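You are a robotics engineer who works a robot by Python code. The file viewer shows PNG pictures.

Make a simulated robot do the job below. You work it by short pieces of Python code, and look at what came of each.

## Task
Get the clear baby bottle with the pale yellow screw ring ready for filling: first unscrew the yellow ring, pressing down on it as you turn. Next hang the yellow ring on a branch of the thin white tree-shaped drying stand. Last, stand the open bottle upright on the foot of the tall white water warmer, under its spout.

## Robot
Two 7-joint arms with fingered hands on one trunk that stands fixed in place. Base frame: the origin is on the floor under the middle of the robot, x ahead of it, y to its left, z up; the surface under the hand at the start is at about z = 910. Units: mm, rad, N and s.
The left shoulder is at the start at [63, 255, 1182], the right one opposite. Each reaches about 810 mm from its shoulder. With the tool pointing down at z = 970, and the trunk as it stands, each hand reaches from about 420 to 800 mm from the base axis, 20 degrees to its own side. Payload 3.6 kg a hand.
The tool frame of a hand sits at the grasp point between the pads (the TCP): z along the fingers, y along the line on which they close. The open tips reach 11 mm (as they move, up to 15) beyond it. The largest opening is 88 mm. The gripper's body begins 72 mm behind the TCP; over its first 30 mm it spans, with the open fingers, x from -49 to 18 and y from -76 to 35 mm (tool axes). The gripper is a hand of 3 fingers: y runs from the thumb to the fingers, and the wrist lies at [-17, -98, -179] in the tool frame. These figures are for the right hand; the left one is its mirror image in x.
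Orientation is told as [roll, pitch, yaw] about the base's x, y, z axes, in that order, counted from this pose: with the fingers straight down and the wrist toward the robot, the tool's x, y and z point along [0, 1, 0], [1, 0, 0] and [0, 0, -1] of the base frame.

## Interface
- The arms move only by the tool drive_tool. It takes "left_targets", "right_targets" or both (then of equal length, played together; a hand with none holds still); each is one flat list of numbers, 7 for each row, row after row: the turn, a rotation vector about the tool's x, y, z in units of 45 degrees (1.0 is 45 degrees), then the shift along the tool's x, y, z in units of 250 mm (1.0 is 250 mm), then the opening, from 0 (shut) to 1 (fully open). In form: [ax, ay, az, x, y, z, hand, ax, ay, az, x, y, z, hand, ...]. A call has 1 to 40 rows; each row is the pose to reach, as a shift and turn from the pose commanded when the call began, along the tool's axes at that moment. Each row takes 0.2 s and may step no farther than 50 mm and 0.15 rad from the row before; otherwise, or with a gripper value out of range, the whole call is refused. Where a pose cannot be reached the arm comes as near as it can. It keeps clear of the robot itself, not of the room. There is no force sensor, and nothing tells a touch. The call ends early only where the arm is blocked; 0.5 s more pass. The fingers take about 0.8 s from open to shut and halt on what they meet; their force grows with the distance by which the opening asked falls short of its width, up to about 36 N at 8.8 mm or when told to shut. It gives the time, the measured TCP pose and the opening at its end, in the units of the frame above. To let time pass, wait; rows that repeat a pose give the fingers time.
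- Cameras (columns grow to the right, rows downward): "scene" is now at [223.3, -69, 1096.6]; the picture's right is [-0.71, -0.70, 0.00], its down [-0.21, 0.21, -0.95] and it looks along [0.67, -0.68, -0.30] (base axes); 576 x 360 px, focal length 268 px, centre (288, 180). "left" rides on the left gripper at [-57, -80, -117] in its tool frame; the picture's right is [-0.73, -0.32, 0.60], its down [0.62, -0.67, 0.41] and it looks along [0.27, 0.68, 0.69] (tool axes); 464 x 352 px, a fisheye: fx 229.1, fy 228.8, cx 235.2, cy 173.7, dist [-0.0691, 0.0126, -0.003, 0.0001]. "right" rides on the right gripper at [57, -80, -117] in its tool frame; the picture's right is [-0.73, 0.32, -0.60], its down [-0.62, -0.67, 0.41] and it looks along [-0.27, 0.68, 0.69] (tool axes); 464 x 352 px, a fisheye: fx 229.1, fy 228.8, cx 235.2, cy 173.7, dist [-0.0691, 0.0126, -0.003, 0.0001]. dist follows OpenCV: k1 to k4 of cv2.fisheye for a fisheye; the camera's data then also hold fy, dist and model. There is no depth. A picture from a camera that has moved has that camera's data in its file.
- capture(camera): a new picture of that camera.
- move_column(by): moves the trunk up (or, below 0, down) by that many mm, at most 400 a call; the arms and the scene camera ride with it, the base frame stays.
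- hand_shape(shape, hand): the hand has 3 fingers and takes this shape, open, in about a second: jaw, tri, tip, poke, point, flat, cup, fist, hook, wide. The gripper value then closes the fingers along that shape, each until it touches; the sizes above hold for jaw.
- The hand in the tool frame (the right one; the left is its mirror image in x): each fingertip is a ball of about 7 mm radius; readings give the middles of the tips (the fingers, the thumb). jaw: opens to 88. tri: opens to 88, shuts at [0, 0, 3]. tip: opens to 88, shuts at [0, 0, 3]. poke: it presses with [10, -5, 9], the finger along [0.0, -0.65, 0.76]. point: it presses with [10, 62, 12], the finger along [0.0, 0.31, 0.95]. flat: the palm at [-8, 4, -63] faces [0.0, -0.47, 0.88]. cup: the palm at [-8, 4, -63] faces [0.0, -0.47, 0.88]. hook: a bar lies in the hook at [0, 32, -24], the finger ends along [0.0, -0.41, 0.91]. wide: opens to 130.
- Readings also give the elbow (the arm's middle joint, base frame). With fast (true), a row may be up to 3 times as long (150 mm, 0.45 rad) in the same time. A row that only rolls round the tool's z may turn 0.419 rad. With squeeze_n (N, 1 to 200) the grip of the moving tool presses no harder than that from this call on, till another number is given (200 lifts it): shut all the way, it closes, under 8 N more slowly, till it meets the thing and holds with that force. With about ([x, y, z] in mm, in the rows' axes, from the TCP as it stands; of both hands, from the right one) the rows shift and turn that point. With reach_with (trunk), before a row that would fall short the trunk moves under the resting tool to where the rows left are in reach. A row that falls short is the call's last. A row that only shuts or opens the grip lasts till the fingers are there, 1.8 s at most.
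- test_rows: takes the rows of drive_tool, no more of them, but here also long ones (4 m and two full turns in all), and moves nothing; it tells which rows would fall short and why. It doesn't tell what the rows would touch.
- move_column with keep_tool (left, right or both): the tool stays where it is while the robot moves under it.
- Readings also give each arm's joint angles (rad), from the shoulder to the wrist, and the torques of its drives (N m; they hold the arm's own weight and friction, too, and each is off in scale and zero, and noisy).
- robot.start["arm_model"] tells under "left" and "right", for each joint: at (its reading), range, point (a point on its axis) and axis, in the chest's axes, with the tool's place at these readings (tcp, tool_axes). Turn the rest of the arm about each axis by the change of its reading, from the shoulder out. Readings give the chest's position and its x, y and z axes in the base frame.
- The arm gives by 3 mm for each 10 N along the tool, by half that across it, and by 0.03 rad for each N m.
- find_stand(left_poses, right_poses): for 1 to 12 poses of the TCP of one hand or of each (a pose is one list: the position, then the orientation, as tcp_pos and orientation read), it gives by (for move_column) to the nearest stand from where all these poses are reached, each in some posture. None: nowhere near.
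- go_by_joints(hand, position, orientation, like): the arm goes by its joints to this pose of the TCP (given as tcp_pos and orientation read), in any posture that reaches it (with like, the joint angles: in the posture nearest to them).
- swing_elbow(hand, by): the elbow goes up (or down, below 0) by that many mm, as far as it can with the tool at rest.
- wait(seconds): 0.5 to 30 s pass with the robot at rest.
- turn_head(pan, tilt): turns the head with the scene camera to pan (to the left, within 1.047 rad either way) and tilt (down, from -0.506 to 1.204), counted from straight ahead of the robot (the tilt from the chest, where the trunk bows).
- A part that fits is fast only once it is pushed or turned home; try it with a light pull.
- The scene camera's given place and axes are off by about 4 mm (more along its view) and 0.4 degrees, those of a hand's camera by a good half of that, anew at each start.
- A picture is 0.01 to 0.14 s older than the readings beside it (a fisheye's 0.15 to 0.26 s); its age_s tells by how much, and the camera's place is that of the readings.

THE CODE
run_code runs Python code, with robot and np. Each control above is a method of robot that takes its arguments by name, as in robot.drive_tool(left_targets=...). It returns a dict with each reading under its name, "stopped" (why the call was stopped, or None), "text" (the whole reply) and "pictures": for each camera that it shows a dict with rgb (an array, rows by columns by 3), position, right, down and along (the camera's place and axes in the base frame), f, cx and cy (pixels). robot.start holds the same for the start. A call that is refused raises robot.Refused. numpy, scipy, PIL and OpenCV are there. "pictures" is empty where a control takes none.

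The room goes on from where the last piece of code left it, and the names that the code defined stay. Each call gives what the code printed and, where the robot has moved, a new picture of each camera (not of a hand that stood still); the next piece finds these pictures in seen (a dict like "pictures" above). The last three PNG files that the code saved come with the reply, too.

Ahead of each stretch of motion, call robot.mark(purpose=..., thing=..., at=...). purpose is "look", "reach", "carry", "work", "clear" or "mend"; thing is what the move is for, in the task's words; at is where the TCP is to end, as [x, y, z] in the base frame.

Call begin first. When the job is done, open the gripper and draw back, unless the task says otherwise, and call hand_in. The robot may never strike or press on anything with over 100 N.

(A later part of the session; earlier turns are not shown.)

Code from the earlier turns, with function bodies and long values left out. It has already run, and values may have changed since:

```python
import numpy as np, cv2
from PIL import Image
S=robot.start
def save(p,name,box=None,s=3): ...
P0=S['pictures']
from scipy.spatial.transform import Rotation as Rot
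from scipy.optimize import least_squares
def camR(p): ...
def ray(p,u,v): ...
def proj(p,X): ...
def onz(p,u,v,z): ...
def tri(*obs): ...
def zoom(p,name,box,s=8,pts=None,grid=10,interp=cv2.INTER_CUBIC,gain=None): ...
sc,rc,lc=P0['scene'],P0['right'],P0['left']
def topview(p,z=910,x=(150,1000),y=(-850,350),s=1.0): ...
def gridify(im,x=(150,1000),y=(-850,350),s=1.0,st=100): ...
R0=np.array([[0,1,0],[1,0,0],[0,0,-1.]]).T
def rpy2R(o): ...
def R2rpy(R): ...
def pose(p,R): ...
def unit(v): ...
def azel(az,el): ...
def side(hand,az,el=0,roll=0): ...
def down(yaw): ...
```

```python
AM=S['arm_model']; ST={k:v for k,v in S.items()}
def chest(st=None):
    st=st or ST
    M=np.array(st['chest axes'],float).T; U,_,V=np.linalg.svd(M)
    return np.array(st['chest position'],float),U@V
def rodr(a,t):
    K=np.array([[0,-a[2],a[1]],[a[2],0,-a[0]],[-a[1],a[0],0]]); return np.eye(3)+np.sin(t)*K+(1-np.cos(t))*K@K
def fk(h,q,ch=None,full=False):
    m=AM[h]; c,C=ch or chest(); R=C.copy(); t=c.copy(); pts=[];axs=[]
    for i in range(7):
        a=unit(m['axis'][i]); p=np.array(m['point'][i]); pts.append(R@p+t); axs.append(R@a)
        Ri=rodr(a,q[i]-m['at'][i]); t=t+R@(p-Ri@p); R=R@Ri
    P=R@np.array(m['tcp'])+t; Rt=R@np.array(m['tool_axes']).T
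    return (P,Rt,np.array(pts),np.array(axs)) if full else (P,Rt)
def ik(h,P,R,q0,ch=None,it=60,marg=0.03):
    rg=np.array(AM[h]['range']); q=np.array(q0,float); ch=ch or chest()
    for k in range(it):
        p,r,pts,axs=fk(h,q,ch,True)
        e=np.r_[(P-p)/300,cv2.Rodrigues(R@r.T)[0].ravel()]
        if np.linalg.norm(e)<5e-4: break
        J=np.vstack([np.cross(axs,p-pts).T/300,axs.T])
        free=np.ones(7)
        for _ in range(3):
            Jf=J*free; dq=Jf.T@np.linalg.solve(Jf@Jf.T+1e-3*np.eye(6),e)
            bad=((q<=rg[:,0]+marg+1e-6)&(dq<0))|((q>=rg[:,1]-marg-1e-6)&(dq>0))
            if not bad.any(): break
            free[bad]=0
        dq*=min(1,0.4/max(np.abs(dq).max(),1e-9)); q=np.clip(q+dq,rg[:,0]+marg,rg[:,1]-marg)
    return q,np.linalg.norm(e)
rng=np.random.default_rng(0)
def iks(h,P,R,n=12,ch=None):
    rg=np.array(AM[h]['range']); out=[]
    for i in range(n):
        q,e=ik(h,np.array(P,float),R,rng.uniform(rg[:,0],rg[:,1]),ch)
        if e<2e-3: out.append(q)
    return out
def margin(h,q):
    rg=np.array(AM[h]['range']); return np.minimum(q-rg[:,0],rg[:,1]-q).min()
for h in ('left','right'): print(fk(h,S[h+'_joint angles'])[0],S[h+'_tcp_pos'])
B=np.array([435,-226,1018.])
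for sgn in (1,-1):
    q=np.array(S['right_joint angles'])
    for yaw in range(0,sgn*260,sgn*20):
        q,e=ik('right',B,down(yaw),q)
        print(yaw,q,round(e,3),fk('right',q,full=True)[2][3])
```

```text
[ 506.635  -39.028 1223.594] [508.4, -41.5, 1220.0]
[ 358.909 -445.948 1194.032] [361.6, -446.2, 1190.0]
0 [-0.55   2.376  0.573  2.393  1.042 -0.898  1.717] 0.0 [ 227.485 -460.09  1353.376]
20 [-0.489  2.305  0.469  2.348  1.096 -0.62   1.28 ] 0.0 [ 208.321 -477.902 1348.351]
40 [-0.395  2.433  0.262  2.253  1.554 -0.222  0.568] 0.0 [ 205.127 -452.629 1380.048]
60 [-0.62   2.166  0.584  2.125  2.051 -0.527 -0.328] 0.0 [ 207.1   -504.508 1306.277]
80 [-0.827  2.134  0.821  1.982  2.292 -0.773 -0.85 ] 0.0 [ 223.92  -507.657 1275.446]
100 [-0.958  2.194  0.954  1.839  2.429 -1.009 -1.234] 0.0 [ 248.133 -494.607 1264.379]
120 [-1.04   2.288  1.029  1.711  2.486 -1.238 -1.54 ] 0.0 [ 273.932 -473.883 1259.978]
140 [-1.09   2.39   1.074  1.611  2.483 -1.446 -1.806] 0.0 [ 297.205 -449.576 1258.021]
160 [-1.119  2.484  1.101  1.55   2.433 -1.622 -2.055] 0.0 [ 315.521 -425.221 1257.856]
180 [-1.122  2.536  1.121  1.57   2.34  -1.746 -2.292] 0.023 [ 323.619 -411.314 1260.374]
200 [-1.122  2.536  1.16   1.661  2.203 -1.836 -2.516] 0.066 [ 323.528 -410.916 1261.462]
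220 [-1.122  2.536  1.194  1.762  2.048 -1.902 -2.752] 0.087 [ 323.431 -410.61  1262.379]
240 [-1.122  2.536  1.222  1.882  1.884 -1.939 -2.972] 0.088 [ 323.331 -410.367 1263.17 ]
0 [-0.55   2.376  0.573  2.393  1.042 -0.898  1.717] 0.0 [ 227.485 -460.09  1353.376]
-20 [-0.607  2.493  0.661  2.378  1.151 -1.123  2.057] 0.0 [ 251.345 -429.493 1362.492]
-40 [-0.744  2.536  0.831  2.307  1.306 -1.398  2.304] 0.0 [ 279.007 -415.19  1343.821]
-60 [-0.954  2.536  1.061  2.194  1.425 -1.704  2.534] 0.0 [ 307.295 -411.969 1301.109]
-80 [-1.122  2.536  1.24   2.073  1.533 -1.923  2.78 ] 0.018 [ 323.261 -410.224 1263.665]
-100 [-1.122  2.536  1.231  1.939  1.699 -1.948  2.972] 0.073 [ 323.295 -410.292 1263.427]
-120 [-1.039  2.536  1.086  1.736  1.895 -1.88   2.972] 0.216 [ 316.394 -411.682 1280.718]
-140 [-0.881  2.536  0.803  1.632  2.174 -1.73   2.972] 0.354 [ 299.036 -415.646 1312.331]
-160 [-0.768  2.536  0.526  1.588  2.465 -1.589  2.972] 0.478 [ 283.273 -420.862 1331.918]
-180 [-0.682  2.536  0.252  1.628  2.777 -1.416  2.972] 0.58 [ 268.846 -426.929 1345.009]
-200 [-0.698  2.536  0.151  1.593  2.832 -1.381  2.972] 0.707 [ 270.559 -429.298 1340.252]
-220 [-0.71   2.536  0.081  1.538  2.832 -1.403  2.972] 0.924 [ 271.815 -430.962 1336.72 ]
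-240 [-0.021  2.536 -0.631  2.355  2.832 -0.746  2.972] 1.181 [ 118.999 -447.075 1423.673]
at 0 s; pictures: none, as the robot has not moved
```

```python
for az,el in ((-46,-16),(-30,-16),(-30,-30),(-46,-35),(-15,-16)):
  for roll in (-60,-90,-120,-150,180,150,0):
    R=side('right',az,el,roll); Pp=np.array([780,-337,1105.])
    so=iks('right',Pp,R,10)
    w=Pp+R@[-17,-98,-179]
    if so:
        q=max(so,key=lambda q:margin('right',q)); print(az,el,roll,len(so),q,'wrist',w.round(),'elb',fk('right',q,full=True)[2][3].round(),'cam',(Pp+R@[57,-80,-117]).round())
    else: print(az,el,roll,'none',np.linalg.norm(w-[63,-255,1182]).round())
```

```text
-46 -16 -60 none 621.0
-46 -16 -90 6 [ 1.482  0.264 -1.606  0.728 -0.49  -1.377  1.87 ] wrist [ 629. -206. 1060.] elb [ 366. -308. 1120.] cam [ 728. -201. 1060.]
-46 -16 -120 4 [ 1.459  0.486 -1.497  1.066 -0.537 -1.131  1.328] wrist [ 600. -242. 1081.] elb [ 346. -375. 1120.] cam [ 690. -230. 1043.]
-46 -16 -150 4 [ 1.449  0.597 -1.356  1.206 -0.294 -0.843  0.635] wrist [ 587. -271. 1121.] elb [ 331. -407. 1125.] cam [ 655. -267. 1051.]
-46 -16 180 6 [ 1.975  0.536 -2.189  1.182  0.374 -0.62   0.399] wrist [ 593. -285. 1171.] elb [ 337. -394. 1247.] cam [ 633. -300. 1082.]
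-46 -16 150 7 [ 1.555  0.483 -1.154  0.991  0.637 -0.96  -1.089] wrist [ 618. -279. 1216.] elb [ 351. -376. 1157.] cam [ 630. -322. 1128.]
-46 -16 0 none 676.0
-30 -16 -60 7 [ 1.176  0.149 -0.646  0.786 -1.197 -1.149  2.083] wrist [ 626. -208. 1065.] elb [ 347. -284. 1052.] cam [ 718. -198. 1098.]
-30 -16 -90 6 [ 1.185  0.417 -0.972  1.041 -0.97  -1.004  1.727] wrist [ 599. -252. 1060.] elb [ 331. -359. 1056.] cam [ 692. -220. 1060.]
-30 -16 -120 5 [ 0.94  -0.089  0.284  1.194  0.048 -0.129 -0.849] wrist [ 581. -296. 1081.] elb [ 312. -235.  993.] cam [ 664. -259. 1043.]
-30 -16 -150 7 [ 1.281  0.677 -1.057  1.246 -0.261 -0.44   0.424] wrist [ 576. -327. 1121.] elb [ 308. -431. 1094.] cam [ 641. -304. 1051.]
-30 -16 180 7 [ 1.324  0.641 -0.927  1.193  0.641 -0.552 -0.911] wrist [ 586. -338. 1171.] elb [ 317. -423. 1106.] cam [ 629. -342. 1082.]
-30 -16 150 4 [ 1.439  0.538 -0.903  1.037 -2.291  0.896  1.581] wrist [ 608. -326. 1216.] elb [ 339. -395. 1133.] cam [ 631. -364. 1128.]
-30 -16 0 none 621.0
-30 -30 -60 5 [ 1.247  0.213 -0.748  0.901  2.366  1.237 -1.337] wrist [ 622. -206. 1114.] elb [ 353. -302. 1071.] cam [ 719. -199. 1128.]
-30 -30 -90 3 [ 1.83   0.463 -2.139  1.141  0.039 -1.186  2.05 ] wrist [ 595. -250. 1110.] elb [ 353. -372. 1209.] cam [ 686. -217. 1094.]
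-30 -30 -120 4 [ 1.354  0.635 -1.165  1.243 -0.28  -0.754  1.024] wrist [ 581. -296. 1128.] elb [ 320. -419. 1107.] cam [ 655. -254. 1079.]
-30 -30 -150 6 [ 1.068  0.08   0.144  1.21   0.241 -0.766 -1.132] wrist [ 584. -332. 1165.] elb [ 334. -284. 1027.] cam [ 633. -299. 1086.]
-30 -30 180 4 [ 1.26   0.385 -0.368  1.043 -2.478  0.933  1.821] wrist [ 604. -349. 1209.] elb [ 342. -363. 1087.] cam [ 628. -341. 1114.]
-30 -30 150 4 [ 1.568  0.416 -0.843  0.721  1.035 -1.066 -1.723] wrist [ 635. -342. 1250.] elb [ 358. -361. 1168.] cam [ 639. -369. 1155.]
-30 -30 0 none 630.0
-46 -35 -60 none 611.0
-46 -35 -90 8 [ 1.207  0.085 -0.436  0.869 -0.999 -1.1    1.234] wrist [ 627. -203. 1127.] elb [ 353. -270. 1063.] cam [ 723. -195. 1107.]
-46 -35 -120 4 [ 1.133  0.223 -0.439  1.115 -0.606 -0.911  0.549] wrist [ 602. -244. 1145.] elb [ 339. -312. 1045.] cam [ 681. -221. 1092.]
-46 -35 -150 5 [ 1.551  0.59  -1.33   1.154  0.224 -0.841  0.41 ] wrist [ 597. -282. 1180.] elb [ 337. -405. 1153.] cam [ 648. -260. 1099.]
-46 -35 180 3 [ 1.726  0.57  -1.514  0.998  0.889 -0.735 -0.402] wrist [ 614. -307. 1222.] elb [ 341. -399. 1196.] cam [ 633. -300. 1125.]
-46 -35 150 6 [ 1.545  0.134 -0.135  0.561  0.219 -1.202 -1.613] wrist [ 649. -311. 1260.] elb [ 374. -293. 1169.] cam [ 639. -332. 1164.]
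-46 -35 0 none 686.0
-15 -16 -60 3 [ 1.397  0.499 -1.431  1.06  -0.577 -1.195  2.347] wrist [ 598. -253. 1065.] elb [ 341. -379. 1105.] cam [ 684. -219. 1098.]
-15 -16 -90 6 [ 0.991  0.409 -0.557  1.144 -1.199 -0.541  1.727] wrist [ 583. -302. 1060.] elb [ 305. -365. 1015.] cam [ 665. -247. 1060.]
-15 -16 -120 4 [ 1.548  0.736 -1.685  1.176 -0.927 -0.639  1.947] wrist [ 577. -349. 1081.] elb [ 311. -443. 1146.] cam [ 648. -292. 1043.]
-15 -16 -150 5 [ 1.279  0.727 -1.021  1.149  0.63  -0.056 -0.434] wrist [ 581. -380. 1121.] elb [ 299. -444. 1099.] cam [ 637. -341. 1051.]
-15 -16 180 8 [ 1.514  0.743 -1.281  1.07  -1.45   0.331  1.421] wrist [ 593. -388. 1171.] elb [ 310. -446. 1149.] cam [ 635. -381. 1082.]
-15 -16 150 4 [ 1.997 -0.169  2.169  0.948  2.062  0.973 -0.163] wrist [ 611. -371. 1216.] elb [ 365. -226. 1263.] cam [ 644. -402. 1128.]
-15 -16 0 7 [ 1.246  0.029 -0.352  0.793  2.269  1.269 -0.584] wrist [ 635. -197. 1138.] elb [ 358. -254. 1076.] cam [ 707. -235. 1192.]
at 0 s; pictures: none, as the robot has not moved
```

```python
def patch(p,c,half,z=910,s=1.0):
    xs=np.arange(-half,half+1e-6,1/s)
    X,Y=np.meshgrid(c[0]+xs,c[1]+xs,indexing='ij'); Pw=np.c_[X.ravel(),Y.ravel(),np.full(X.size,z)]
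    uv=proj(p,Pw)
    g=cv2.cvtColor(np.asarray(p['rgb']).astype(np.uint8),cv2.COLOR_RGB2GRAY).astype(np.float32)
    h,w=g.shape
    cc=(Pw-np.array(p['position']))@camR(p)
    if (cc[:,2]<=0).any() or uv[:,0].min()<1 or uv[:,1].min()<1 or uv[:,0].max()>w-2 or uv[:,1].max()>h-2: return None
    im=cv2.remap(g,uv[:,0].reshape(X.shape).astype(np.float32),uv[:,1].reshape(X.shape).astype(np.float32),cv2.INTER_CUBIC)
    return cv2.GaussianBlur(im,(0,0),1.8*s)-cv2.GaussianBlur(im,(0,0),9*s)
def match(pa,pb,c,half=26,sr=16,z=910):
    a=patch(pa,c,half,z); b=patch(pb,c,half+sr,z)
    if a is None or b is None: return None
    r=cv2.matchTemplate(b,a,cv2.TM_CCOEFF_NORMED); i,j=np.unravel_index(r.argmax(),r.shape)
    if i in (0,2*sr) or j in (0,2*sr): return None
    di=0.5*(r[i-1,j]-r[i+1,j])/(r[i-1,j]-2*r[i,j]+r[i+1,j]); dj=0.5*(r[i,j-1]-r[i,j+1])/(r[i,j-1]-2*r[i,j]+r[i,j+1])
    return r.max(),np.array([i+di-sr,j+dj-sr])
def UW(P): P=np.asarray(P,float); return np.stack([(-P[...,0]-P[...,1])/2**.5,(P[...,0]-P[...,1])/2**.5,P[...,2]],-1)
def XY(u,w,z): return np.array([(w-u)/2**.5,(-u-w)/2**.5,z])
M=[]
for x in range(200,1000,45):
  for y in range(-700,200,45):
    u,w,_=UW([x,y,0])
    if w<335 or (w>575 and -360<u<60) or (u>40 and w>660): continue
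    for na,nb in (('scene','right'),('scene','left'),('right','left')):
        m=match(P0[na],P0[nb],(x,y))
        if m and m[0]>0.72: M.append((na,nb,x,y,m[0],m[1]))
for m in M: print(m[:4],round(m[4],2),m[5].round(1))
```

```text
('scene', 'right', 245, -475) 0.9 [1.5 7.2]
('scene', 'right', 245, -430) 0.94 [1.3 6.8]
('scene', 'right', 245, -385) 0.94 [1.1 6.1]
('scene', 'right', 245, -340) 0.91 [1.1 5.9]
('scene', 'right', 290, -565) 0.94 [1.8 8.9]
('scene', 'right', 290, -520) 0.95 [1.5 8.2]
('scene', 'right', 290, -475) 0.94 [1.6 7.5]
('scene', 'right', 290, -430) 0.95 [1.3 7.1]
('scene', 'right', 290, -385) 0.96 [0.9 6.4]
('scene', 'right', 290, -340) 0.95 [0.9 6.2]
('scene', 'right', 335, -520) 0.9 [1.5 8.5]
('scene', 'right', 335, -475) 0.92 [1.5 7.6]
('scene', 'right', 335, -430) 0.96 [1.1 7.3]
('scene', 'right', 335, -385) 0.94 [1.1 6.8]
('scene', 'right', 335, -340) 0.96 [1.  6.4]
('scene', 'right', 335, -295) 0.97 [0.9 6.2]
('scene', 'right', 335, -250) 0.95 [0.6 6. ]
('scene', 'right', 380, -520) 0.89 [1.2 8.6]
('scene', 'right', 380, -475) 0.89 [1.7 8. ]
('scene', 'right', 380, -430) 0.94 [1.3 7.6]
('scene', 'right', 380, -385) 0.94 [1.2 7.1]
('scene', 'right', 380, -340) 0.95 [1.2 6.7]
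('scene', 'right', 380, -295) 0.95 [1.1 6.4]
('scene', 'right', 380, -250) 0.93 [0.9 6.4]
('scene', 'right', 380, -205) 0.89 [0.8 6.3]
('right', 'left', 380, -160) 0.92 [ -0.1 -11.4]
('right', 'left', 380, -115) 0.81 [  0.3 -11.5]
('scene', 'right', 425, -385) 0.91 [1.4 7.3]
('scene', 'right', 425, -340) 0.94 [1.4 7.3]
('scene', 'right', 425, -295) 0.92 [1.2 6.8]
('scene', 'left', 425, -205) 0.75 [ 0.2 -4. ]
('scene', 'left', 425, -160) 0.97 [ 1.  -4.8]
('scene', 'right', 470, -340) 0.91 [1.4 7.5]
('scene', 'left', 470, -160) 0.94 [ 1.6 -4.5]
('scene', 'left', 470, -115) 0.96 [ 1.9 -4.2]
('right', 'left', 470, -25) 0.86 [  0.4 -11.4]
('right', 'left', 515, -295) 0.93 [ -0.9 -12.6]
('right', 'left', 515, -250) 0.95 [ -0.5 -12.2]
('scene', 'left', 515, -205) 0.92 [ 1.9 -4.5]
('scene', 'left', 515, -160) 0.93 [ 2.1 -4.6]
('scene', 'left', 515, -115) 0.96 [ 2.3 -4.3]
('scene', 'right', 515, -70) 0.86 [1.9 8. ]
('scene', 'left', 515, -70) 0.93 [ 2.5 -3.7]
('right', 'left', 515, -70) 0.9 [  0.3 -11.6]
('right', 'left', 515, -25) 0.9 [  0.9 -11.4]
('right', 'left', 515, 20) 0.92 [  0.6 -12. ]
('right', 'left', 560, -250) 0.93 [  0.  -12.9]
('scene', 'right', 560, -205) 0.93 [2.4 7.9]
('scene', 'left', 560, -205) 0.93 [ 2.1 -4.7]
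('right', 'left', 560, -205) 0.96 [ -0.4 -12.4]
('scene', 'left', 560, -160) 0.92 [ 2.3 -4.5]
('scene', 'right', 560, -115) 0.88 [3.  8.2]
('scene', 'left', 560, -115) 0.95 [ 2.9 -4.2]
('scene', 'right', 560, -70) 0.93 [3.1 9.1]
('scene', 'left', 560, -70) 0.95 [ 2.7 -4.1]
('right', 'left', 560, -70) 0.93 [  0.5 -12.1]
('right', 'left', 560, -25) 0.89 [ -0.2 -14.2]
('right', 'left', 560, 20) 0.75 [  0.3 -12.1]
('scene', 'right', 605, -205) 0.87 [3.1 8.3]
('scene', 'left', 605, -205) 0.91 [ 2.7 -4.5]
('right', 'left', 605, -205) 0.89 [ -0.1 -13. ]
('scene', 'right', 605, -160) 0.92 [2.9 8.4]
('scene', 'left', 605, -160) 0.96 [ 2.6 -4.3]
('right', 'left', 605, -160) 0.95 [ -0.3 -12.6]
('scene', 'right', 605, -115) 0.8 [3.2 8.7]
('scene', 'left', 605, -115) 0.89 [ 3.3 -4. ]
('right', 'left', 605, -115) 0.93 [  0.1 -12.6]
('scene', 'right', 605, -70) 0.8 [ 2.  10.8]
('scene', 'left', 605, -70) 0.79 [ 2.8 -3.3]
('right', 'left', 605, -70) 0.83 [ -0.5 -13.2]
('scene', 'right', 650, -160) 0.89 [3.5 8.8]
('scene', 'left', 650, -160) 0.94 [ 3.2 -4.1]
('right', 'left', 650, -160) 0.93 [  0.2 -12.9]
('scene', 'right', 650, -115) 0.85 [4.2 9.1]
('scene', 'left', 650, -115) 0.91 [ 3.9 -3.9]
('right', 'left', 650, -115) 0.93 [ -0.1 -13.5]
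('right', 'left', 650, -70) 0.87 [ -0.3 -12.7]
('right', 'left', 650, 65) 0.78 [  0.  -14.6]
('scene', 'right', 695, -160) 0.82 [3.9 9.9]
('scene', 'left', 695, -160) 0.89 [ 3.7 -3.6]
('right', 'left', 695, -160) 0.86 [ -0.7 -12.8]
('scene', 'right', 695, -115) 0.8 [4.4 9.4]
('scene', 'left', 695, -115) 0.92 [ 4.1 -3.9]
('right', 'left', 695, -115) 0.92 [ -0.6 -13.4]
('scene', 'right', 695, -70) 0.86 [ 5.  10.1]
('scene', 'left', 695, -70) 0.91 [ 4.7 -3.2]
('right', 'left', 695, -70) 0.92 [  0.2 -13.7]
('right', 'left', 695, -25) 0.93 [  0.  -13.1]
('scene', 'left', 740, -205) 0.76 [ 3.9 -3.6]
('scene', 'right', 740, -160) 0.75 [ 4.9 10.3]
('scene', 'left', 740, -160) 0.9 [ 4.1 -3.8]
('scene', 'right', 740, -115) 0.81 [5.4 9.7]
('scene', 'left', 740, -115) 0.91 [ 5.  -3.7]
('right', 'left', 740, -115) 0.89 [ -0.6 -13.3]
('scene', 'right', 740, -70) 0.82 [ 5.6 10.7]
('scene', 'left', 740, -70) 0.93 [ 5. -3.]
('right', 'left', 740, -70) 0.88 [ -0.2 -13.4]
('scene', 'left', 785, -205) 0.9 [ 3.9 -3.8]
('scene', 'right', 785, -160) 0.83 [5.3 9.8]
('scene', 'left', 785, -160) 0.9 [ 4.2 -3.8]
('right', 'left', 785, -160) 0.86 [ -0.9 -13.5]
('scene', 'right', 785, -115) 0.78 [ 5.8 10.3]
('scene', 'left', 785, -115) 0.9 [ 5.2 -3.7]
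('right', 'left', 785, -115) 0.89 [ -0.8 -14. ]
('scene', 'right', 785, -70) 0.79 [ 6.5 10.9]
('scene', 'left', 785, -70) 0.86 [ 5.5 -3.2]
('right', 'left', 785, -70) 0.89 [ -1.5 -13.9]
('right', 'left', 785, -25) 0.76 [ -1.  -12.5]
('scene', 'left', 830, -250) 0.89 [ 4.  -4.2]
('right', 'left', 830, -250) 0.76 [ -0.7 -13.6]
('scene', 'left', 830, -205) 0.9 [ 4.9 -4.8]
('scene', 'right', 830, -160) 0.88 [ 6.7 10.6]
('scene', 'left', 830, -160) 0.93 [ 5.3 -3.2]
('right', 'left', 830, -160) 0.89 [ -1.1 -13.6]
('scene', 'right', 830, -115) 0.81 [ 6.8 11.1]
('scene', 'left', 830, -115) 0.84 [ 5.4 -3.2]
('right', 'left', 830, -115) 0.92 [ -1.4 -13.9]
('scene', 'right', 830, -70) 0.86 [ 7.7 11.5]
('scene', 'left', 830, -70) 0.91 [ 6.  -3.2]
('right', 'left', 830, -70) 0.91 [ -2. -14.]
('right', 'left', 830, -25) 0.85 [ -0.8 -15.1]
('scene', 'right', 875, -250) 0.89 [ 6.6 10.9]
('scene', 'left', 875, -250) 0.9 [ 4.4 -3.6]
('right', 'left', 875, -250) 0.9 [ -2.9 -14. ]
('scene', 'right', 875, -205) 0.87 [ 6.5 10.7]
('scene', 'left', 875, -205) 0.91 [ 4.7 -3.5]
('right', 'left', 875, -205) 0.91 [ -2.1 -13.7]
('scene', 'right', 875, -160) 0.84 [ 7.8 11.1]
('scene', 'left', 875, -160) 0.9 [ 5.8 -3.2]
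('right', 'left', 875, -160) 0.93 [ -1.6 -14.3]
('scene', 'right', 875, -115) 0.78 [ 8.6 11.8]
('scene', 'left', 875, -115) 0.85 [ 6.4 -3.6]
('right', 'left', 875, -115) 0.9 [ -1.8 -15. ]
('scene', 'right', 875, -70) 0.85 [ 8.6 12.1]
('scene', 'left', 875, -70) 0.9 [ 6.  -2.8]
('right', 'left', 875, -70) 0.81 [ -1.4 -14.9]
('scene', 'right', 920, -250) 0.78 [ 8.  10.5]
('scene', 'left', 920, -250) 0.83 [ 5.2 -4. ]
('right', 'left', 920, -250) 0.93 [ -2.8 -14.8]
('scene', 'right', 920, -205) 0.8 [ 7.8 10.1]
('scene', 'left', 920, -205) 0.87 [ 5.4 -4.1]
('right', 'left', 920, -205) 0.93 [ -1.9 -14.4]
('scene', 'right', 920, -160) 0.75 [ 7.4 10.8]
('scene', 'left', 920, -160) 0.85 [ 6.1 -3.8]
('right', 'left', 920, -160) 0.9 [ -2.  -14.7]
('right', 'left', 920, -115) 0.79 [ -3.6 -13.1]
('scene', 'left', 920, -70) 0.73 [ 8.8 -3.9]
('right', 'left', 920, -70) 0.83 [ -1.5 -14.3]
('right', 'left', 920, -25) 0.84 [ -2.1 -14.4]
('scene', 'right', 965, -250) 0.8 [ 7.4 10.7]
('scene', 'left', 965, -250) 0.83 [ 4.7 -3.9]
('right', 'left', 965, -250) 0.93 [ -2.9 -14.5]
('scene', 'right', 965, -205) 0.83 [ 8.6 11.8]
('scene', 'left', 965, -205) 0.85 [ 5.3 -3. ]
('right', 'left', 965, -205) 0.95 [ -3.1 -14.4]
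('scene', 'right', 965, -160) 0.74 [ 9. 12.]
('scene', 'left', 965, -160) 0.83 [ 6.4 -3.5]
('right', 'left', 965, -160) 0.94 [ -2. -15.]
('scene', 'right', 965, -115) 0.77 [ 9.9 11.5]
('scene', 'left', 965, -115) 0.86 [ 7.3 -3.1]
('scene', 'right', 965, -70) 0.83 [ 9.7 12.2]
at 0 s; pictures: none, as the robot has not moved
```

```python
def corr(p,d):
    R=camR(p); q=dict(p); q['position']=np.array(p['position'],float)+R@d[:3]
    R2=R@Rot.from_rotvec(np.radians(d[3:6])).as_matrix(); q['right'],q['down'],q['along']=R2.T
    return q
def rays(p,uv):
    uv=np.atleast_2d(uv)
    if p.get('model')=='fisheye':
        x=(uv[:,0]-p['cx'])/p['f']; y=(uv[:,1]-p['cy'])/p['fy']; rd=np.hypot(x,y); th=rd.copy(); k=p['dist']
        for _ in range(25): th=rd/(1+k[0]*th**2+k[1]*th**4+k[2]*th**6+k[3]*th**8)
        d=np.c_[np.sin(th)*x/rd,np.sin(th)*y/rd,np.cos(th)]
    else:
        d=np.c_[(uv[:,0]-p['cx'])/p['f'],(uv[:,1]-p['cy'])/p['f'],np.ones(len(uv))]; d/=np.linalg.norm(d,axis=1)[:,None]
    return d@camR(p).T
def onzs(p,uv,z):
    d=rays(p,uv); o=np.array(p['position'],float); return o+d*((z-o[2])/d[:,2])[:,None]
obs={}
for na,nb,x,y,s_,d in M:
    if s_<0.82: continue
    obs.setdefault((na,nb),[]).append(np.r_[proj(P0[na],[x,y,910])[0],proj(P0[nb],[x+d[0],y+d[1],910])[0]])
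obs={k:np.array(v) for k,v in obs.items()}
feats=[dict(scene=(181.2,85.8),right=(227.6,41),left=(335,27.5)),dict(scene=(197.3,98.6),right=(247.3,57.8),left=(339.5,20)),dict(scene=(192.7,51),right=(274,33.5)),dict(scene=(426.5,49),right=(338,254.6)),dict(scene=(247.5,168.3),right=(71.5,109),left=(448,202))]
names=['scene','right','left']
def resid(x):
    C={n:corr(P0[n],x[6*i:6*i+6]) for i,n in enumerate(names)}; z=910+x[18]; r=[]
    for (a,b),o in obs.items():
        r.append(((proj(C[a],onzs(C[b],o[:,2:],z))-o[:,:2])/0.4).ravel())
    for f in feats:
        X,_=tri(*[(C[n],*uv) for n,uv in f.items()])
        for n,uv in f.items(): r.append((proj(C[n],X)[0]-uv)/0.6)
    r.append(x[:18]/np.array([3,3,5,.4,.4,.4]+[3,3,3,.35,.35,.35]*2)); r.append([x[18]/3])
    return np.concatenate(r)
so=least_squares(resid,np.zeros(19),loss='soft_l1'); print(so.x[:18].reshape(3,6),so.x[18],np.std(so.fun))
CAL={n:so.x[6*i:6*i+6] for i,n in enumerate(names)}
C0={n:corr(P0[n],CAL[n]) for n in names}
for n in names: print(n,C0[n]['position']-np.array(P0[n]['position']))
for f in feats:
    X,e=tri(*[(C0[n],*uv) for n,uv in f.items()]); print(X,UW(X),e)
Rr=rpy2R(S['right_orientation']); tips=np.array(S['right_tcp_pos'])+np.array(S['right_fingertips'])@Rr.T
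def sph(c,r=7,n=300):
    v=rng.normal(size=(n,3)); return c+r*v/np.linalg.norm(v,axis=1)[:,None]
zoom(C0['scene'],'a.png',(360,0,510,50),8,pts=[tips])
zoom(C0['right'],'b.png',(170,130,290,320),5,pts=[tips])
Rl=rpy2R(S['left_orientation']); tipsl=np.array(S['left_tcp_pos'])+np.array(S['left_fingertips'])@Rl.T
zoom(C0['left'],'c.png',(170,130,310,320),5,pts=[tipsl])
```

```text
[[ 0.151 -1.376 -0.928 -0.216 -0.194  0.186]
 [ 1.5    2.557  2.283 -0.282 -0.112  0.181]
 [-1.385  4.318  1.562 -0.084 -0.134  0.194]] 1.262376745489184 0.3344958303073872
scene [-0.439  0.232  1.592]
right [ 0.324 -3.305 -1.725]
left [-1.374  4.131 -2.013]
[ 761.789 -315.241 1115.454] [-315.757  761.575 1115.454] [0.352 0.189 0.403]
[ 815.096 -372.864 1091.264] [-312.705  840.014 1091.264] [1.071 1.953 1.549]
[ 816.703 -375.553 1188.876] [-311.941  843.052 1188.876] [0.427 0.427]
[ 414.822 -608.74  1174.359] [ 137.121  723.768 1174.359] [0.058 0.058]
[ 435.461 -224.511 1027.761] [-149.164  466.671 1027.761] [0.274 0.22  0.33 ]
at 0 s; pictures: a.png, b.png, c.png
```

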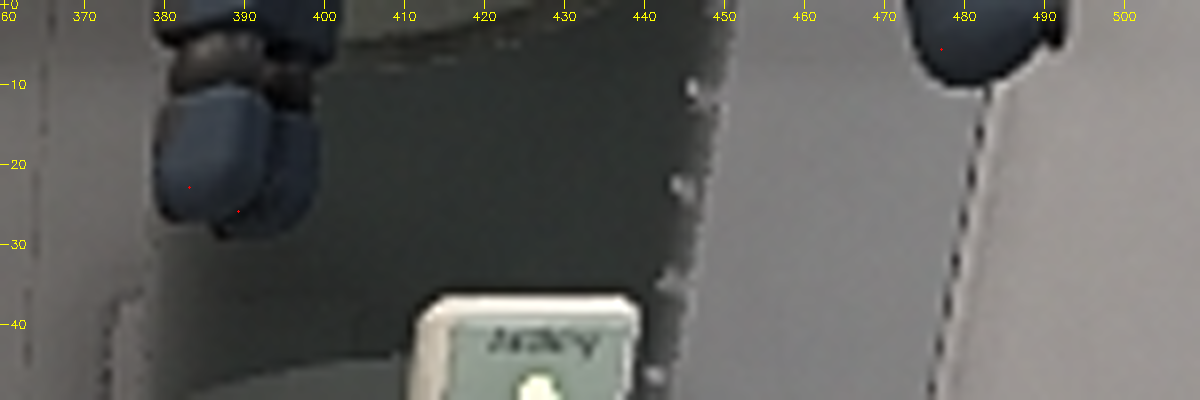

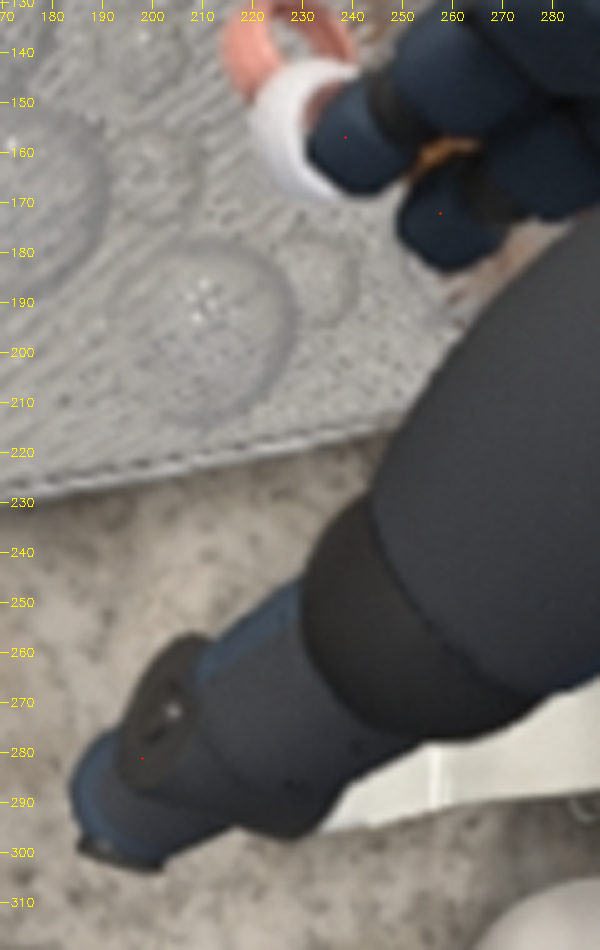

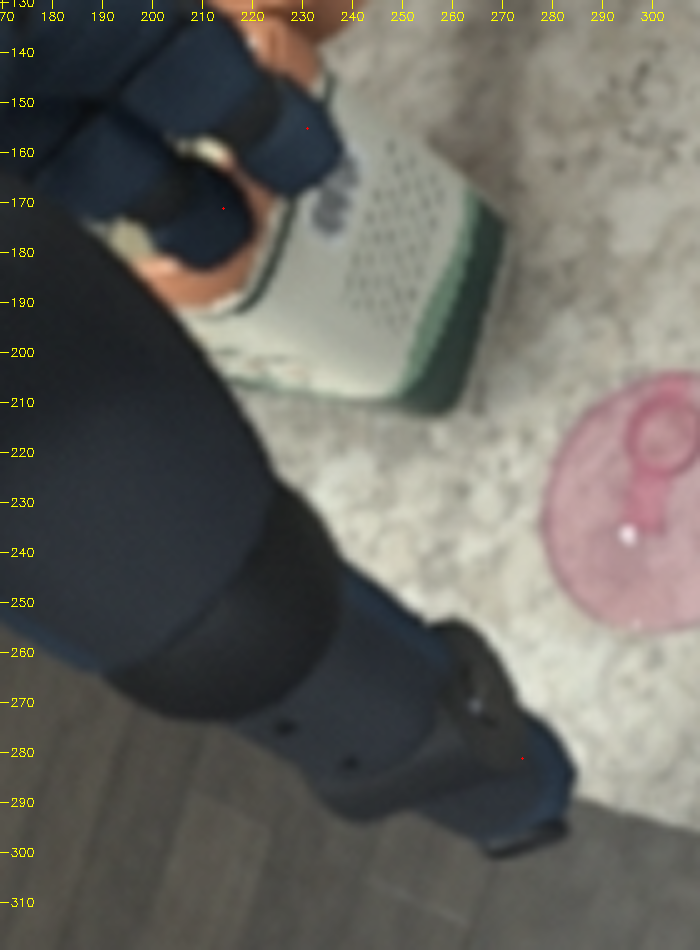

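```python
def circ(c,r,n=60,ax=(0,0,1)):
    ax=unit(ax); a=unit(np.cross(ax,[0.3,0.5,0.81])); b=np.cross(ax,a); t=np.linspace(0,2*np.pi,n,endpoint=False)
    return np.array(c)+r*(np.outer(np.cos(t),a)+np.outer(np.sin(t),b))
bc=np.array([435.5,-224.5])
def silh(p,u,v,c):
    o,d=ray(p,u,v); t=((c-o[:2])@d[:2])/(d[:2]@d[:2]); X=o+t*d; return np.cross(np.r_[unit(d[:2]),0],np.r_[X[:2]-c,0])[2].round(1),X[2].round(1)
sc,rc,lc=C0['scene'],C0['right'],C0['left']
for v,(a,b) in {171:(219.5,276),180:(217,278.8),190:(217.5,279),200:(217.5,280.3),210:(218,280),220:(220.5,279.3),230:(222,279.3),240:(222,280.3),250:(222,281),260:(223,280),270:(228,274.5)}.items():
    print(v,silh(sc,a,v,bc),silh(sc,b,v,bc))
pts=[circ([*bc,1028],21.5),circ([*bc,1002.5],30),circ([*bc,1013],30),circ([*bc,911],24)]
zoom(sc,'a.png',(200,150,300,290),7,pts=pts)
X,e=tri((sc,207,106),(rc,225,70),(lc,359.5,39)); print('greenish bottle top',X,UW(X),e)
X2,e=tri((sc,221,105),(rc,252,80),(lc,362,17)); print('graduated bottle top',X2,UW(X2),e)
pts=[circ(X-[0,0,8],30),circ(X2-[0,0,6],25)]
zoom(rc,'b.png',(195,20,295,110),9,pts=pts)
zoom(lc,'c.png',(305,0,400,90),9,pts=pts)
```

```text
171 (np.float64(27.2), np.float64(1027.1)) (np.float64(-28.9), np.float64(1024.5))
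180 (np.float64(30.3), np.float64(1018.2)) (np.float64(-31.6), np.float64(1015.0))
190 (np.float64(30.7), np.float64(1007.7)) (np.float64(-31.7), np.float64(1004.1))
200 (np.float64(31.5), np.float64(997.1)) (np.float64(-32.9), np.float64(993.0))
210 (np.float64(31.9), np.float64(986.1)) (np.float64(-32.5), np.float64(981.5))
220 (np.float64(30.3), np.float64(974.6)) (np.float64(-31.6), np.float64(969.8))
230 (np.float64(29.7), np.float64(962.8)) (np.float64(-31.4), np.float64(957.8))
240 (np.float64(30.6), np.float64(951.1)) (np.float64(-32.3), np.float64(945.5))
250 (np.float64(31.5), np.float64(939.2)) (np.float64(-33.0), np.float64(932.9))
260 (np.float64(31.4), np.float64(926.7)) (np.float64(-31.7), np.float64(919.8))
270 (np.float64(27.0), np.float64(912.6)) (np.float64(-25.2), np.float64(906.2))
greenish bottle top [ 741.549 -354.951 1070.855] [-273.367  775.343 1070.855] [6.124 7.261 4.864]
graduated bottle top [ 786.807 -419.848 1075.257] [-259.479  853.234 1075.257] [2.946 6.342 5.488]
at 0 s; pictures: a.png, b.png, c.png
```

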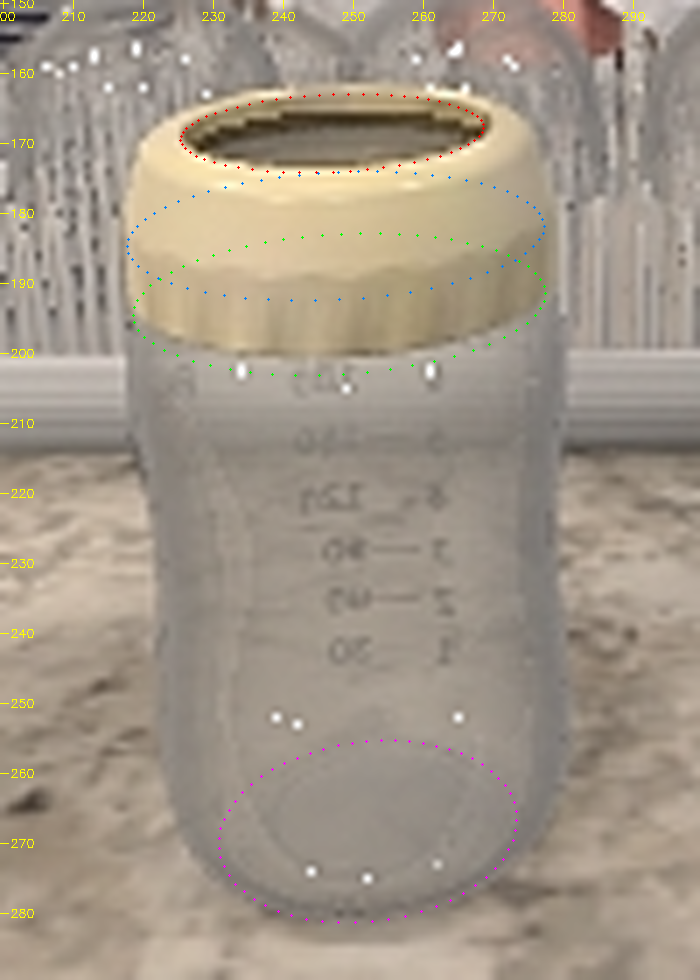

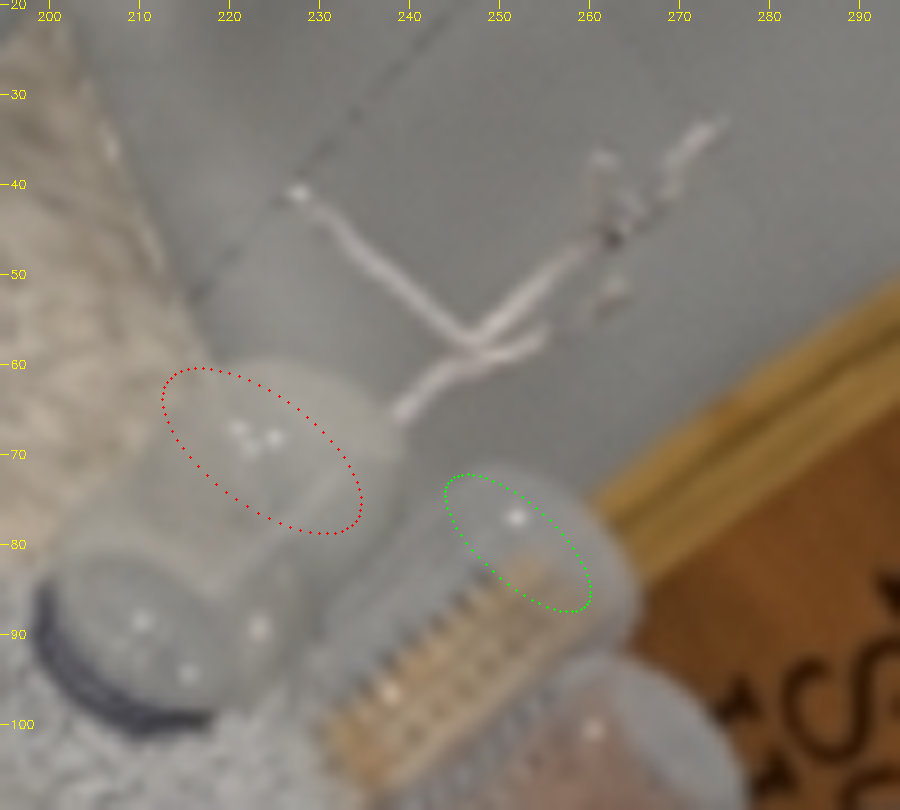

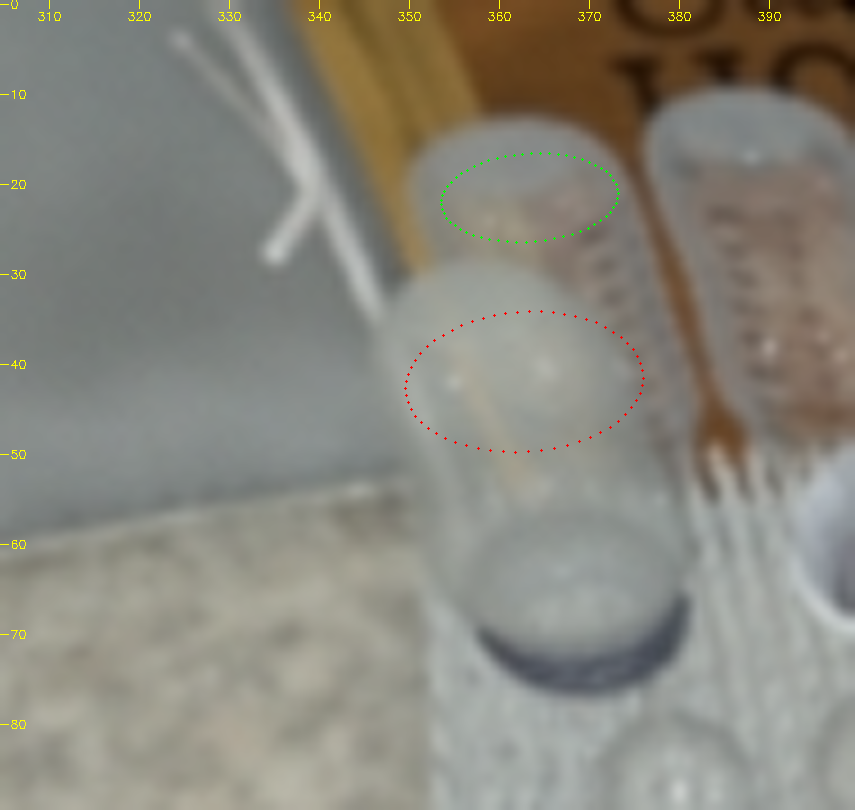

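```python
from scipy.spatial.transform import Slerp
from scipy.interpolate import PchipInterpolator, CubicSpline
CMD={h:(np.array(S[h+'_tcp_pos'],float),rpy2R([0,0,0])) for h in ('left','right')}
OPEN={'left':1.0,'right':1.0}
def meas(h,st=None):
    st=st or ST; return np.array(st[h+'_tcp_pos'],float),rpy2R(st[h+'_orientation'])
def ang(Ra,Rb): return Rot.from_matrix(Ra.T@Rb).magnitude()
def path(h,wps,n=None,v=35,w=0.12,start=None,ease=True):
    """smooth path through waypoints (P,R,open); returns list of (P,R,open)"""
    P0_,R0_=start[:2] if start else CMD[h]
    W=[(P0_,R0_,start[2] if start else OPEN[h])]+[(np.array(a,float),b,c) for a,b,c in wps]
    s=[0]
    for a,b in zip(W[:-1],W[1:]): s.append(s[-1]+max(np.linalg.norm(a[0]-b[0])/v,ang(a[1],b[1])/w,1e-3))
    s=np.array(s); Pi=PchipInterpolator(s,np.array([a[0] for a in W])); Ri=Slerp(s,Rot.from_matrix([a[1] for a in W]))
    auto=n is None
    if auto: n=max(1,int(np.ceil(s[-1]+(2 if ease else 0))))
    while True:
        vel=np.ones(n)
        if ease:
            k=min(3,n//2)
            for i in range(k): vel[i]=vel[n-1-i]=(i+1)/(k+1)
        t=np.minimum(np.cumsum(vel)/vel.sum()*s[-1],s[-1])
        out=[(Pi(x),Ri(x).as_matrix(),float(np.interp(x,s,[a[2] for a in W]))) for x in t]
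        seq=[W[0]]+out
        ok=all(np.linalg.norm(a[0]-b[0])<49 and ang(a[1],b[1])<0.148 for a,b in zip(seq[:-1],seq[1:]))
        if ok or not auto: break
        n+=1
    assert ok,'steps too long'
    return out
def torows(h,pl,start=None):
    P,R=start or CMD[h]; rows=[]; prev=np.zeros(3)
    for p,r,o in pl:
        rv=Rot.from_matrix(R.T@r).as_rotvec(); a=np.linalg.norm(rv)
        if a>1e-6:
            rv=min([rv*(1+k*2*np.pi/a) for k in (-1,0,1)],key=lambda x:np.linalg.norm(x-prev))
        prev=rv
        rows+=list(rv/(np.pi/4))+list(R.T@(p-P)/250)+[float(np.clip(o,0,1))]
    return [float(x) for x in rows]
def test(**pl):
    r=robot.test_rows(**{h+'_targets':torows(h,p) for h,p in pl.items()}); print(r['text']); return r
def show(r):
    for h in ('left','right'):
        if h+'_tcp_pos' in r:
            P,R=meas(h,r); print(h,P,'err',(P-CMD[h][0]).round(1),np.degrees(Rot.from_matrix(R@CMD[h][1].T).as_rotvec()).round(1),'open',r[h+'_opening'],'\n   q',r[h+'_joint angles'],'elb',r[h+'_elbow'],'\n   tq',r[h+'_joint torques'])
    print('t',r.get('t'),'stopped',r['stopped'],'chest',r.get('chest position'))
def upd(r):
    ST.update({k:v for k,v in r.items()})
def go(extra={},**pl):
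    r=robot.drive_tool(**{h+'_targets':torows(h,p) for h,p in pl.items()},**extra); upd(r)
    for h,p in pl.items():
        CMD[h]=(np.array(p[-1][0]),p[-1][1]); OPEN[h]=p[-1][2]
    show(r)
    if r['stopped']: print(r['text'])
    return r
def simq(h,pl,q0=None,every=3):
    q=np.array(ST[h+'_joint angles'] if q0 is None else q0)
    for i,(p,r,o) in enumerate(pl):
        q,e=ik(h,p,r,q)
        if i%every==0 or i==len(pl)-1:
            pts=fk(h,q,full=True)[2]; print(i,p.round(),q.round(2),round(e,3),'elb',pts[3].round(),'wr',pts[5].round())
    return q
BC=np.array([435.5,-224.5,0])
RL=side('left',-108,-20); GL=BC+[0,0,963]
plL=path('left',[(GL-RL[:,2]*75+[0,0,8],RL,1)])
simq('left',plL); test(left=plL+path('left',[(GL+RL[:,2]*3,RL,1)],start=plL[-1]))
for y0 in (-40,-60):
    plR=path('right',[(BC+[0,0,1075],down(y0),1),(BC+[0,0,1018],down(y0),1)])
    rest=[(BC+[0,0,1018],down(y),1) for y in np.arange(y0+10,181,10)]
    print(len(plR),len(rest)); test(right=(plR+rest)[:40])
```

```text
0 [ 507.  -44. 1214.] [ 1.8  -0.04 -0.99  1.43  0.91 -1.98  1.18] 0.0 elb [ 370.  216. 1233.] wr [ 410.  -22. 1393.]
3 [ 496.  -70. 1164.] [ 1.57  0.02 -0.93  1.64  0.88 -1.8   1.32] 0.0 elb [ 376.  238. 1164.] wr [ 409.    6. 1333.]
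6 [ 480. -105. 1097.] [ 1.24  0.1  -0.91  1.82  0.79 -1.46  1.39] 0.0 elb [ 353.  262. 1064.] wr [ 412.   33. 1231.]
9 [ 465. -140. 1030.] [ 0.91  0.13 -0.91  1.81  0.76 -0.98  1.3 ] 0.0 elb [299. 271. 976.] wr [ 416.   42. 1109.]
12 [ 457. -157.  997.] [ 0.78  0.12 -0.93  1.71  0.86 -0.7   1.16] 0.0 elb [271. 269. 948.] wr [ 418.   38. 1042.]
every row is in reach
left fingertips at the last pose, as now bent (base frame): [[481.0, -247.0, 972.0], [483.0, -240.0, 953.0], [385.0, -210.0, 963.0]]
12 22
every row is in reach
right fingertips at the last pose, as now bent (base frame): [[383.0, -234.0, 1017.0], [383.0, -214.0, 1017.0], [485.0, -224.0, 1019.0]]
13 24
every row is in reach
right fingertips at the last pose, as now bent (base frame): [[383.0, -234.0, 1017.0], [383.0, -214.0, 1017.0], [485.0, -224.0, 1019.0]]
at 0 s; pictures: scene
```

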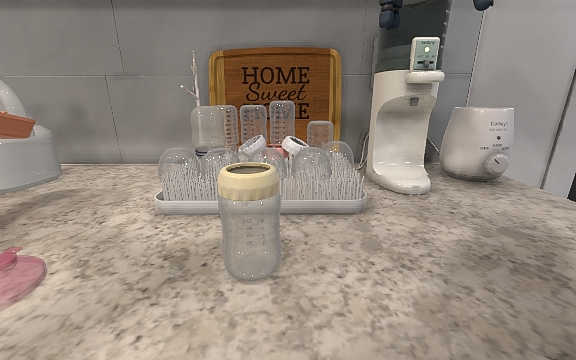

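```python
PICS=[]
def grab(names=('scene','right','left')):
    out={}
    for n in names:
        r=robot.capture(camera=n); out[n]=r['pictures'][n]
    return out
def cal(pics): return {n:corr(p,CAL[n]) for n,p in pics.items()}
Y0=-60
plL=path('left',[(GL-RL[:,2]*70+[0,0,6],RL,1)],n=16)
plR=path('right',[(BC+[0,0,1070],down(Y0),1)],n=16)
robot.mark(purpose='reach',thing='clear baby bottle and its yellow ring',at=[float(a) for a in plR[-1][0]])
r=go(left=plL,right=plR)
print(r['pictures'].keys())
```

```text
left [ 455.3 -159.7  994.2] err [-0.5  2.2  1.3] [0.  0.1 0. ] open 87.6 
   q [0.934, 0.215, -1.129, 1.723, 0.813, -0.559, 1.396] elb [296.5, 292.6, 980.2] 
   tq [15.87, -2.2, 2.4, 2.42, -0.03, 0.19, 0.01]
right [ 435.  -225.2 1073.1] err [-0.5 -0.7  3.1] [ 0.   0.2 -0.2] open 87.6 
   q [-0.724, 2.566, 1.009, 2.171, 1.606, -1.662, 2.443] elb [274.8, -403.2, 1355.7] 
   tq [10.06, 2.63, 4.49, -2.66, -0.17, -0.29, -0.13]
t 4.3 stopped None chest [45.9, 0.1, 1181.2]
dict_keys([])
at 4 s; pictures: scene, right, left
```

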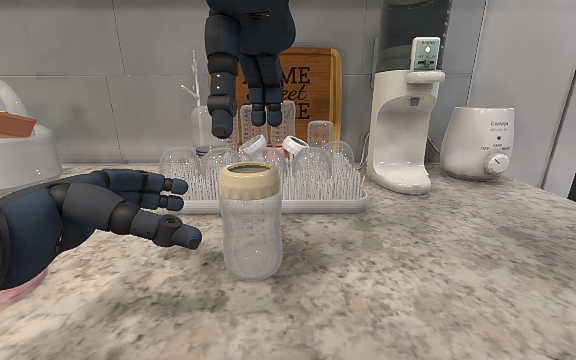

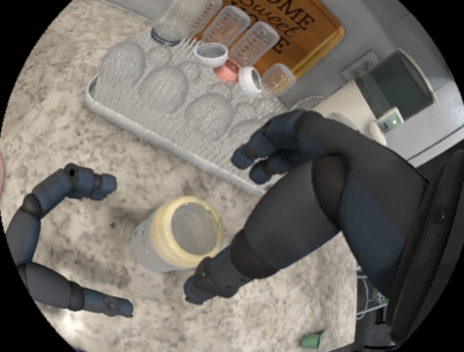

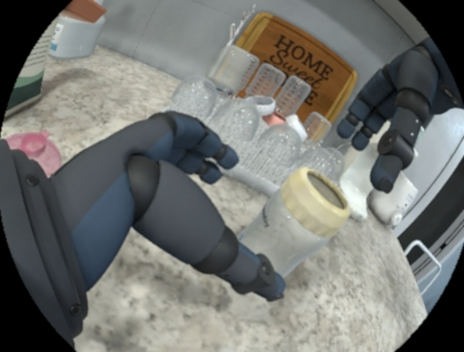

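```python
P1=dict(seen)
VIEWS={n+'0':(n,P0[n]) for n in names}; VIEWS.update({n+'1':(n,P1[n]) for n in names})
print(P1['scene']['position'],P1['scene']['along'])
OBS={('%s0'%a,'%s0'%b):v for (a,b),v in obs.items()}
FEATS=[{n+'0':uv for n,uv in f.items()} for f in feats]
DV={k:np.zeros(6) for k in VIEWS}
def V(k): n,p=VIEWS[k]; return corr(p,CAL[n]+DV[k])
TZ=911.2
def addmatches(ka,kb,thr=0.8,step=45):
    a,b=V(ka),V(kb); o=[]
    for x in range(150,1000,step):
        for y in range(-800,200,step):
            u,w,_=UW([x,y,0])
            if w<335 or (w>580 and -360<u<60) or (u>50 and w>680) or u>330: continue
            m=match(a,b,(x,y),half=24,sr=8,z=TZ)
            if m and m[0]>thr: o.append(np.r_[proj(a,[x,y,TZ])[0],proj(b,[x+m[1][0],y+m[1][1],TZ])[0],m[1]])
    if len(o)>=3:
        o=np.array(o); OBS[(ka,kb)]=o[:,:4]; print(ka,kb,len(o),np.median(o[:,4:],0))
for ka,kb in (('right1','right0'),('right1','left0'),('right1','scene0'),('left1','left0'),('left1','right0'),('left1','scene0'),('scene1','scene0')): addmatches(ka,kb)
zoom(V('right1'),'a.png',(120,180,250,290),9,pts=[circ([*bc,1028.5],21.7),circ([*bc,1005],31),circ([*bc,1017],31)])
zoom(V('left1'),'b.png',(230,150,370,300),7,pts=[circ([*bc,1028.5],21.7),circ([*bc,1005],31),circ([*bc,1017],31)])
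zoom(V('left1'),'c.png',(190,0,300,110),9)
```

```text
[ 223.7  -67.8 1096.1] [ 0.67  -0.679 -0.299]
right1 right0 26 [-2.48  -1.221]
right1 left0 34 [-3.476 -1.074]
right1 scene0 27 [-2.861 -1.491]
left1 left0 31 [ 3.103 -0.952]
left1 right0 35 [ 2.144 -1.221]
left1 scene0 22 [ 2.467 -1.493]
scene1 scene0 47 [0.031 0.03 ]
at 4 s; pictures: a.png, b.png, c.png
```

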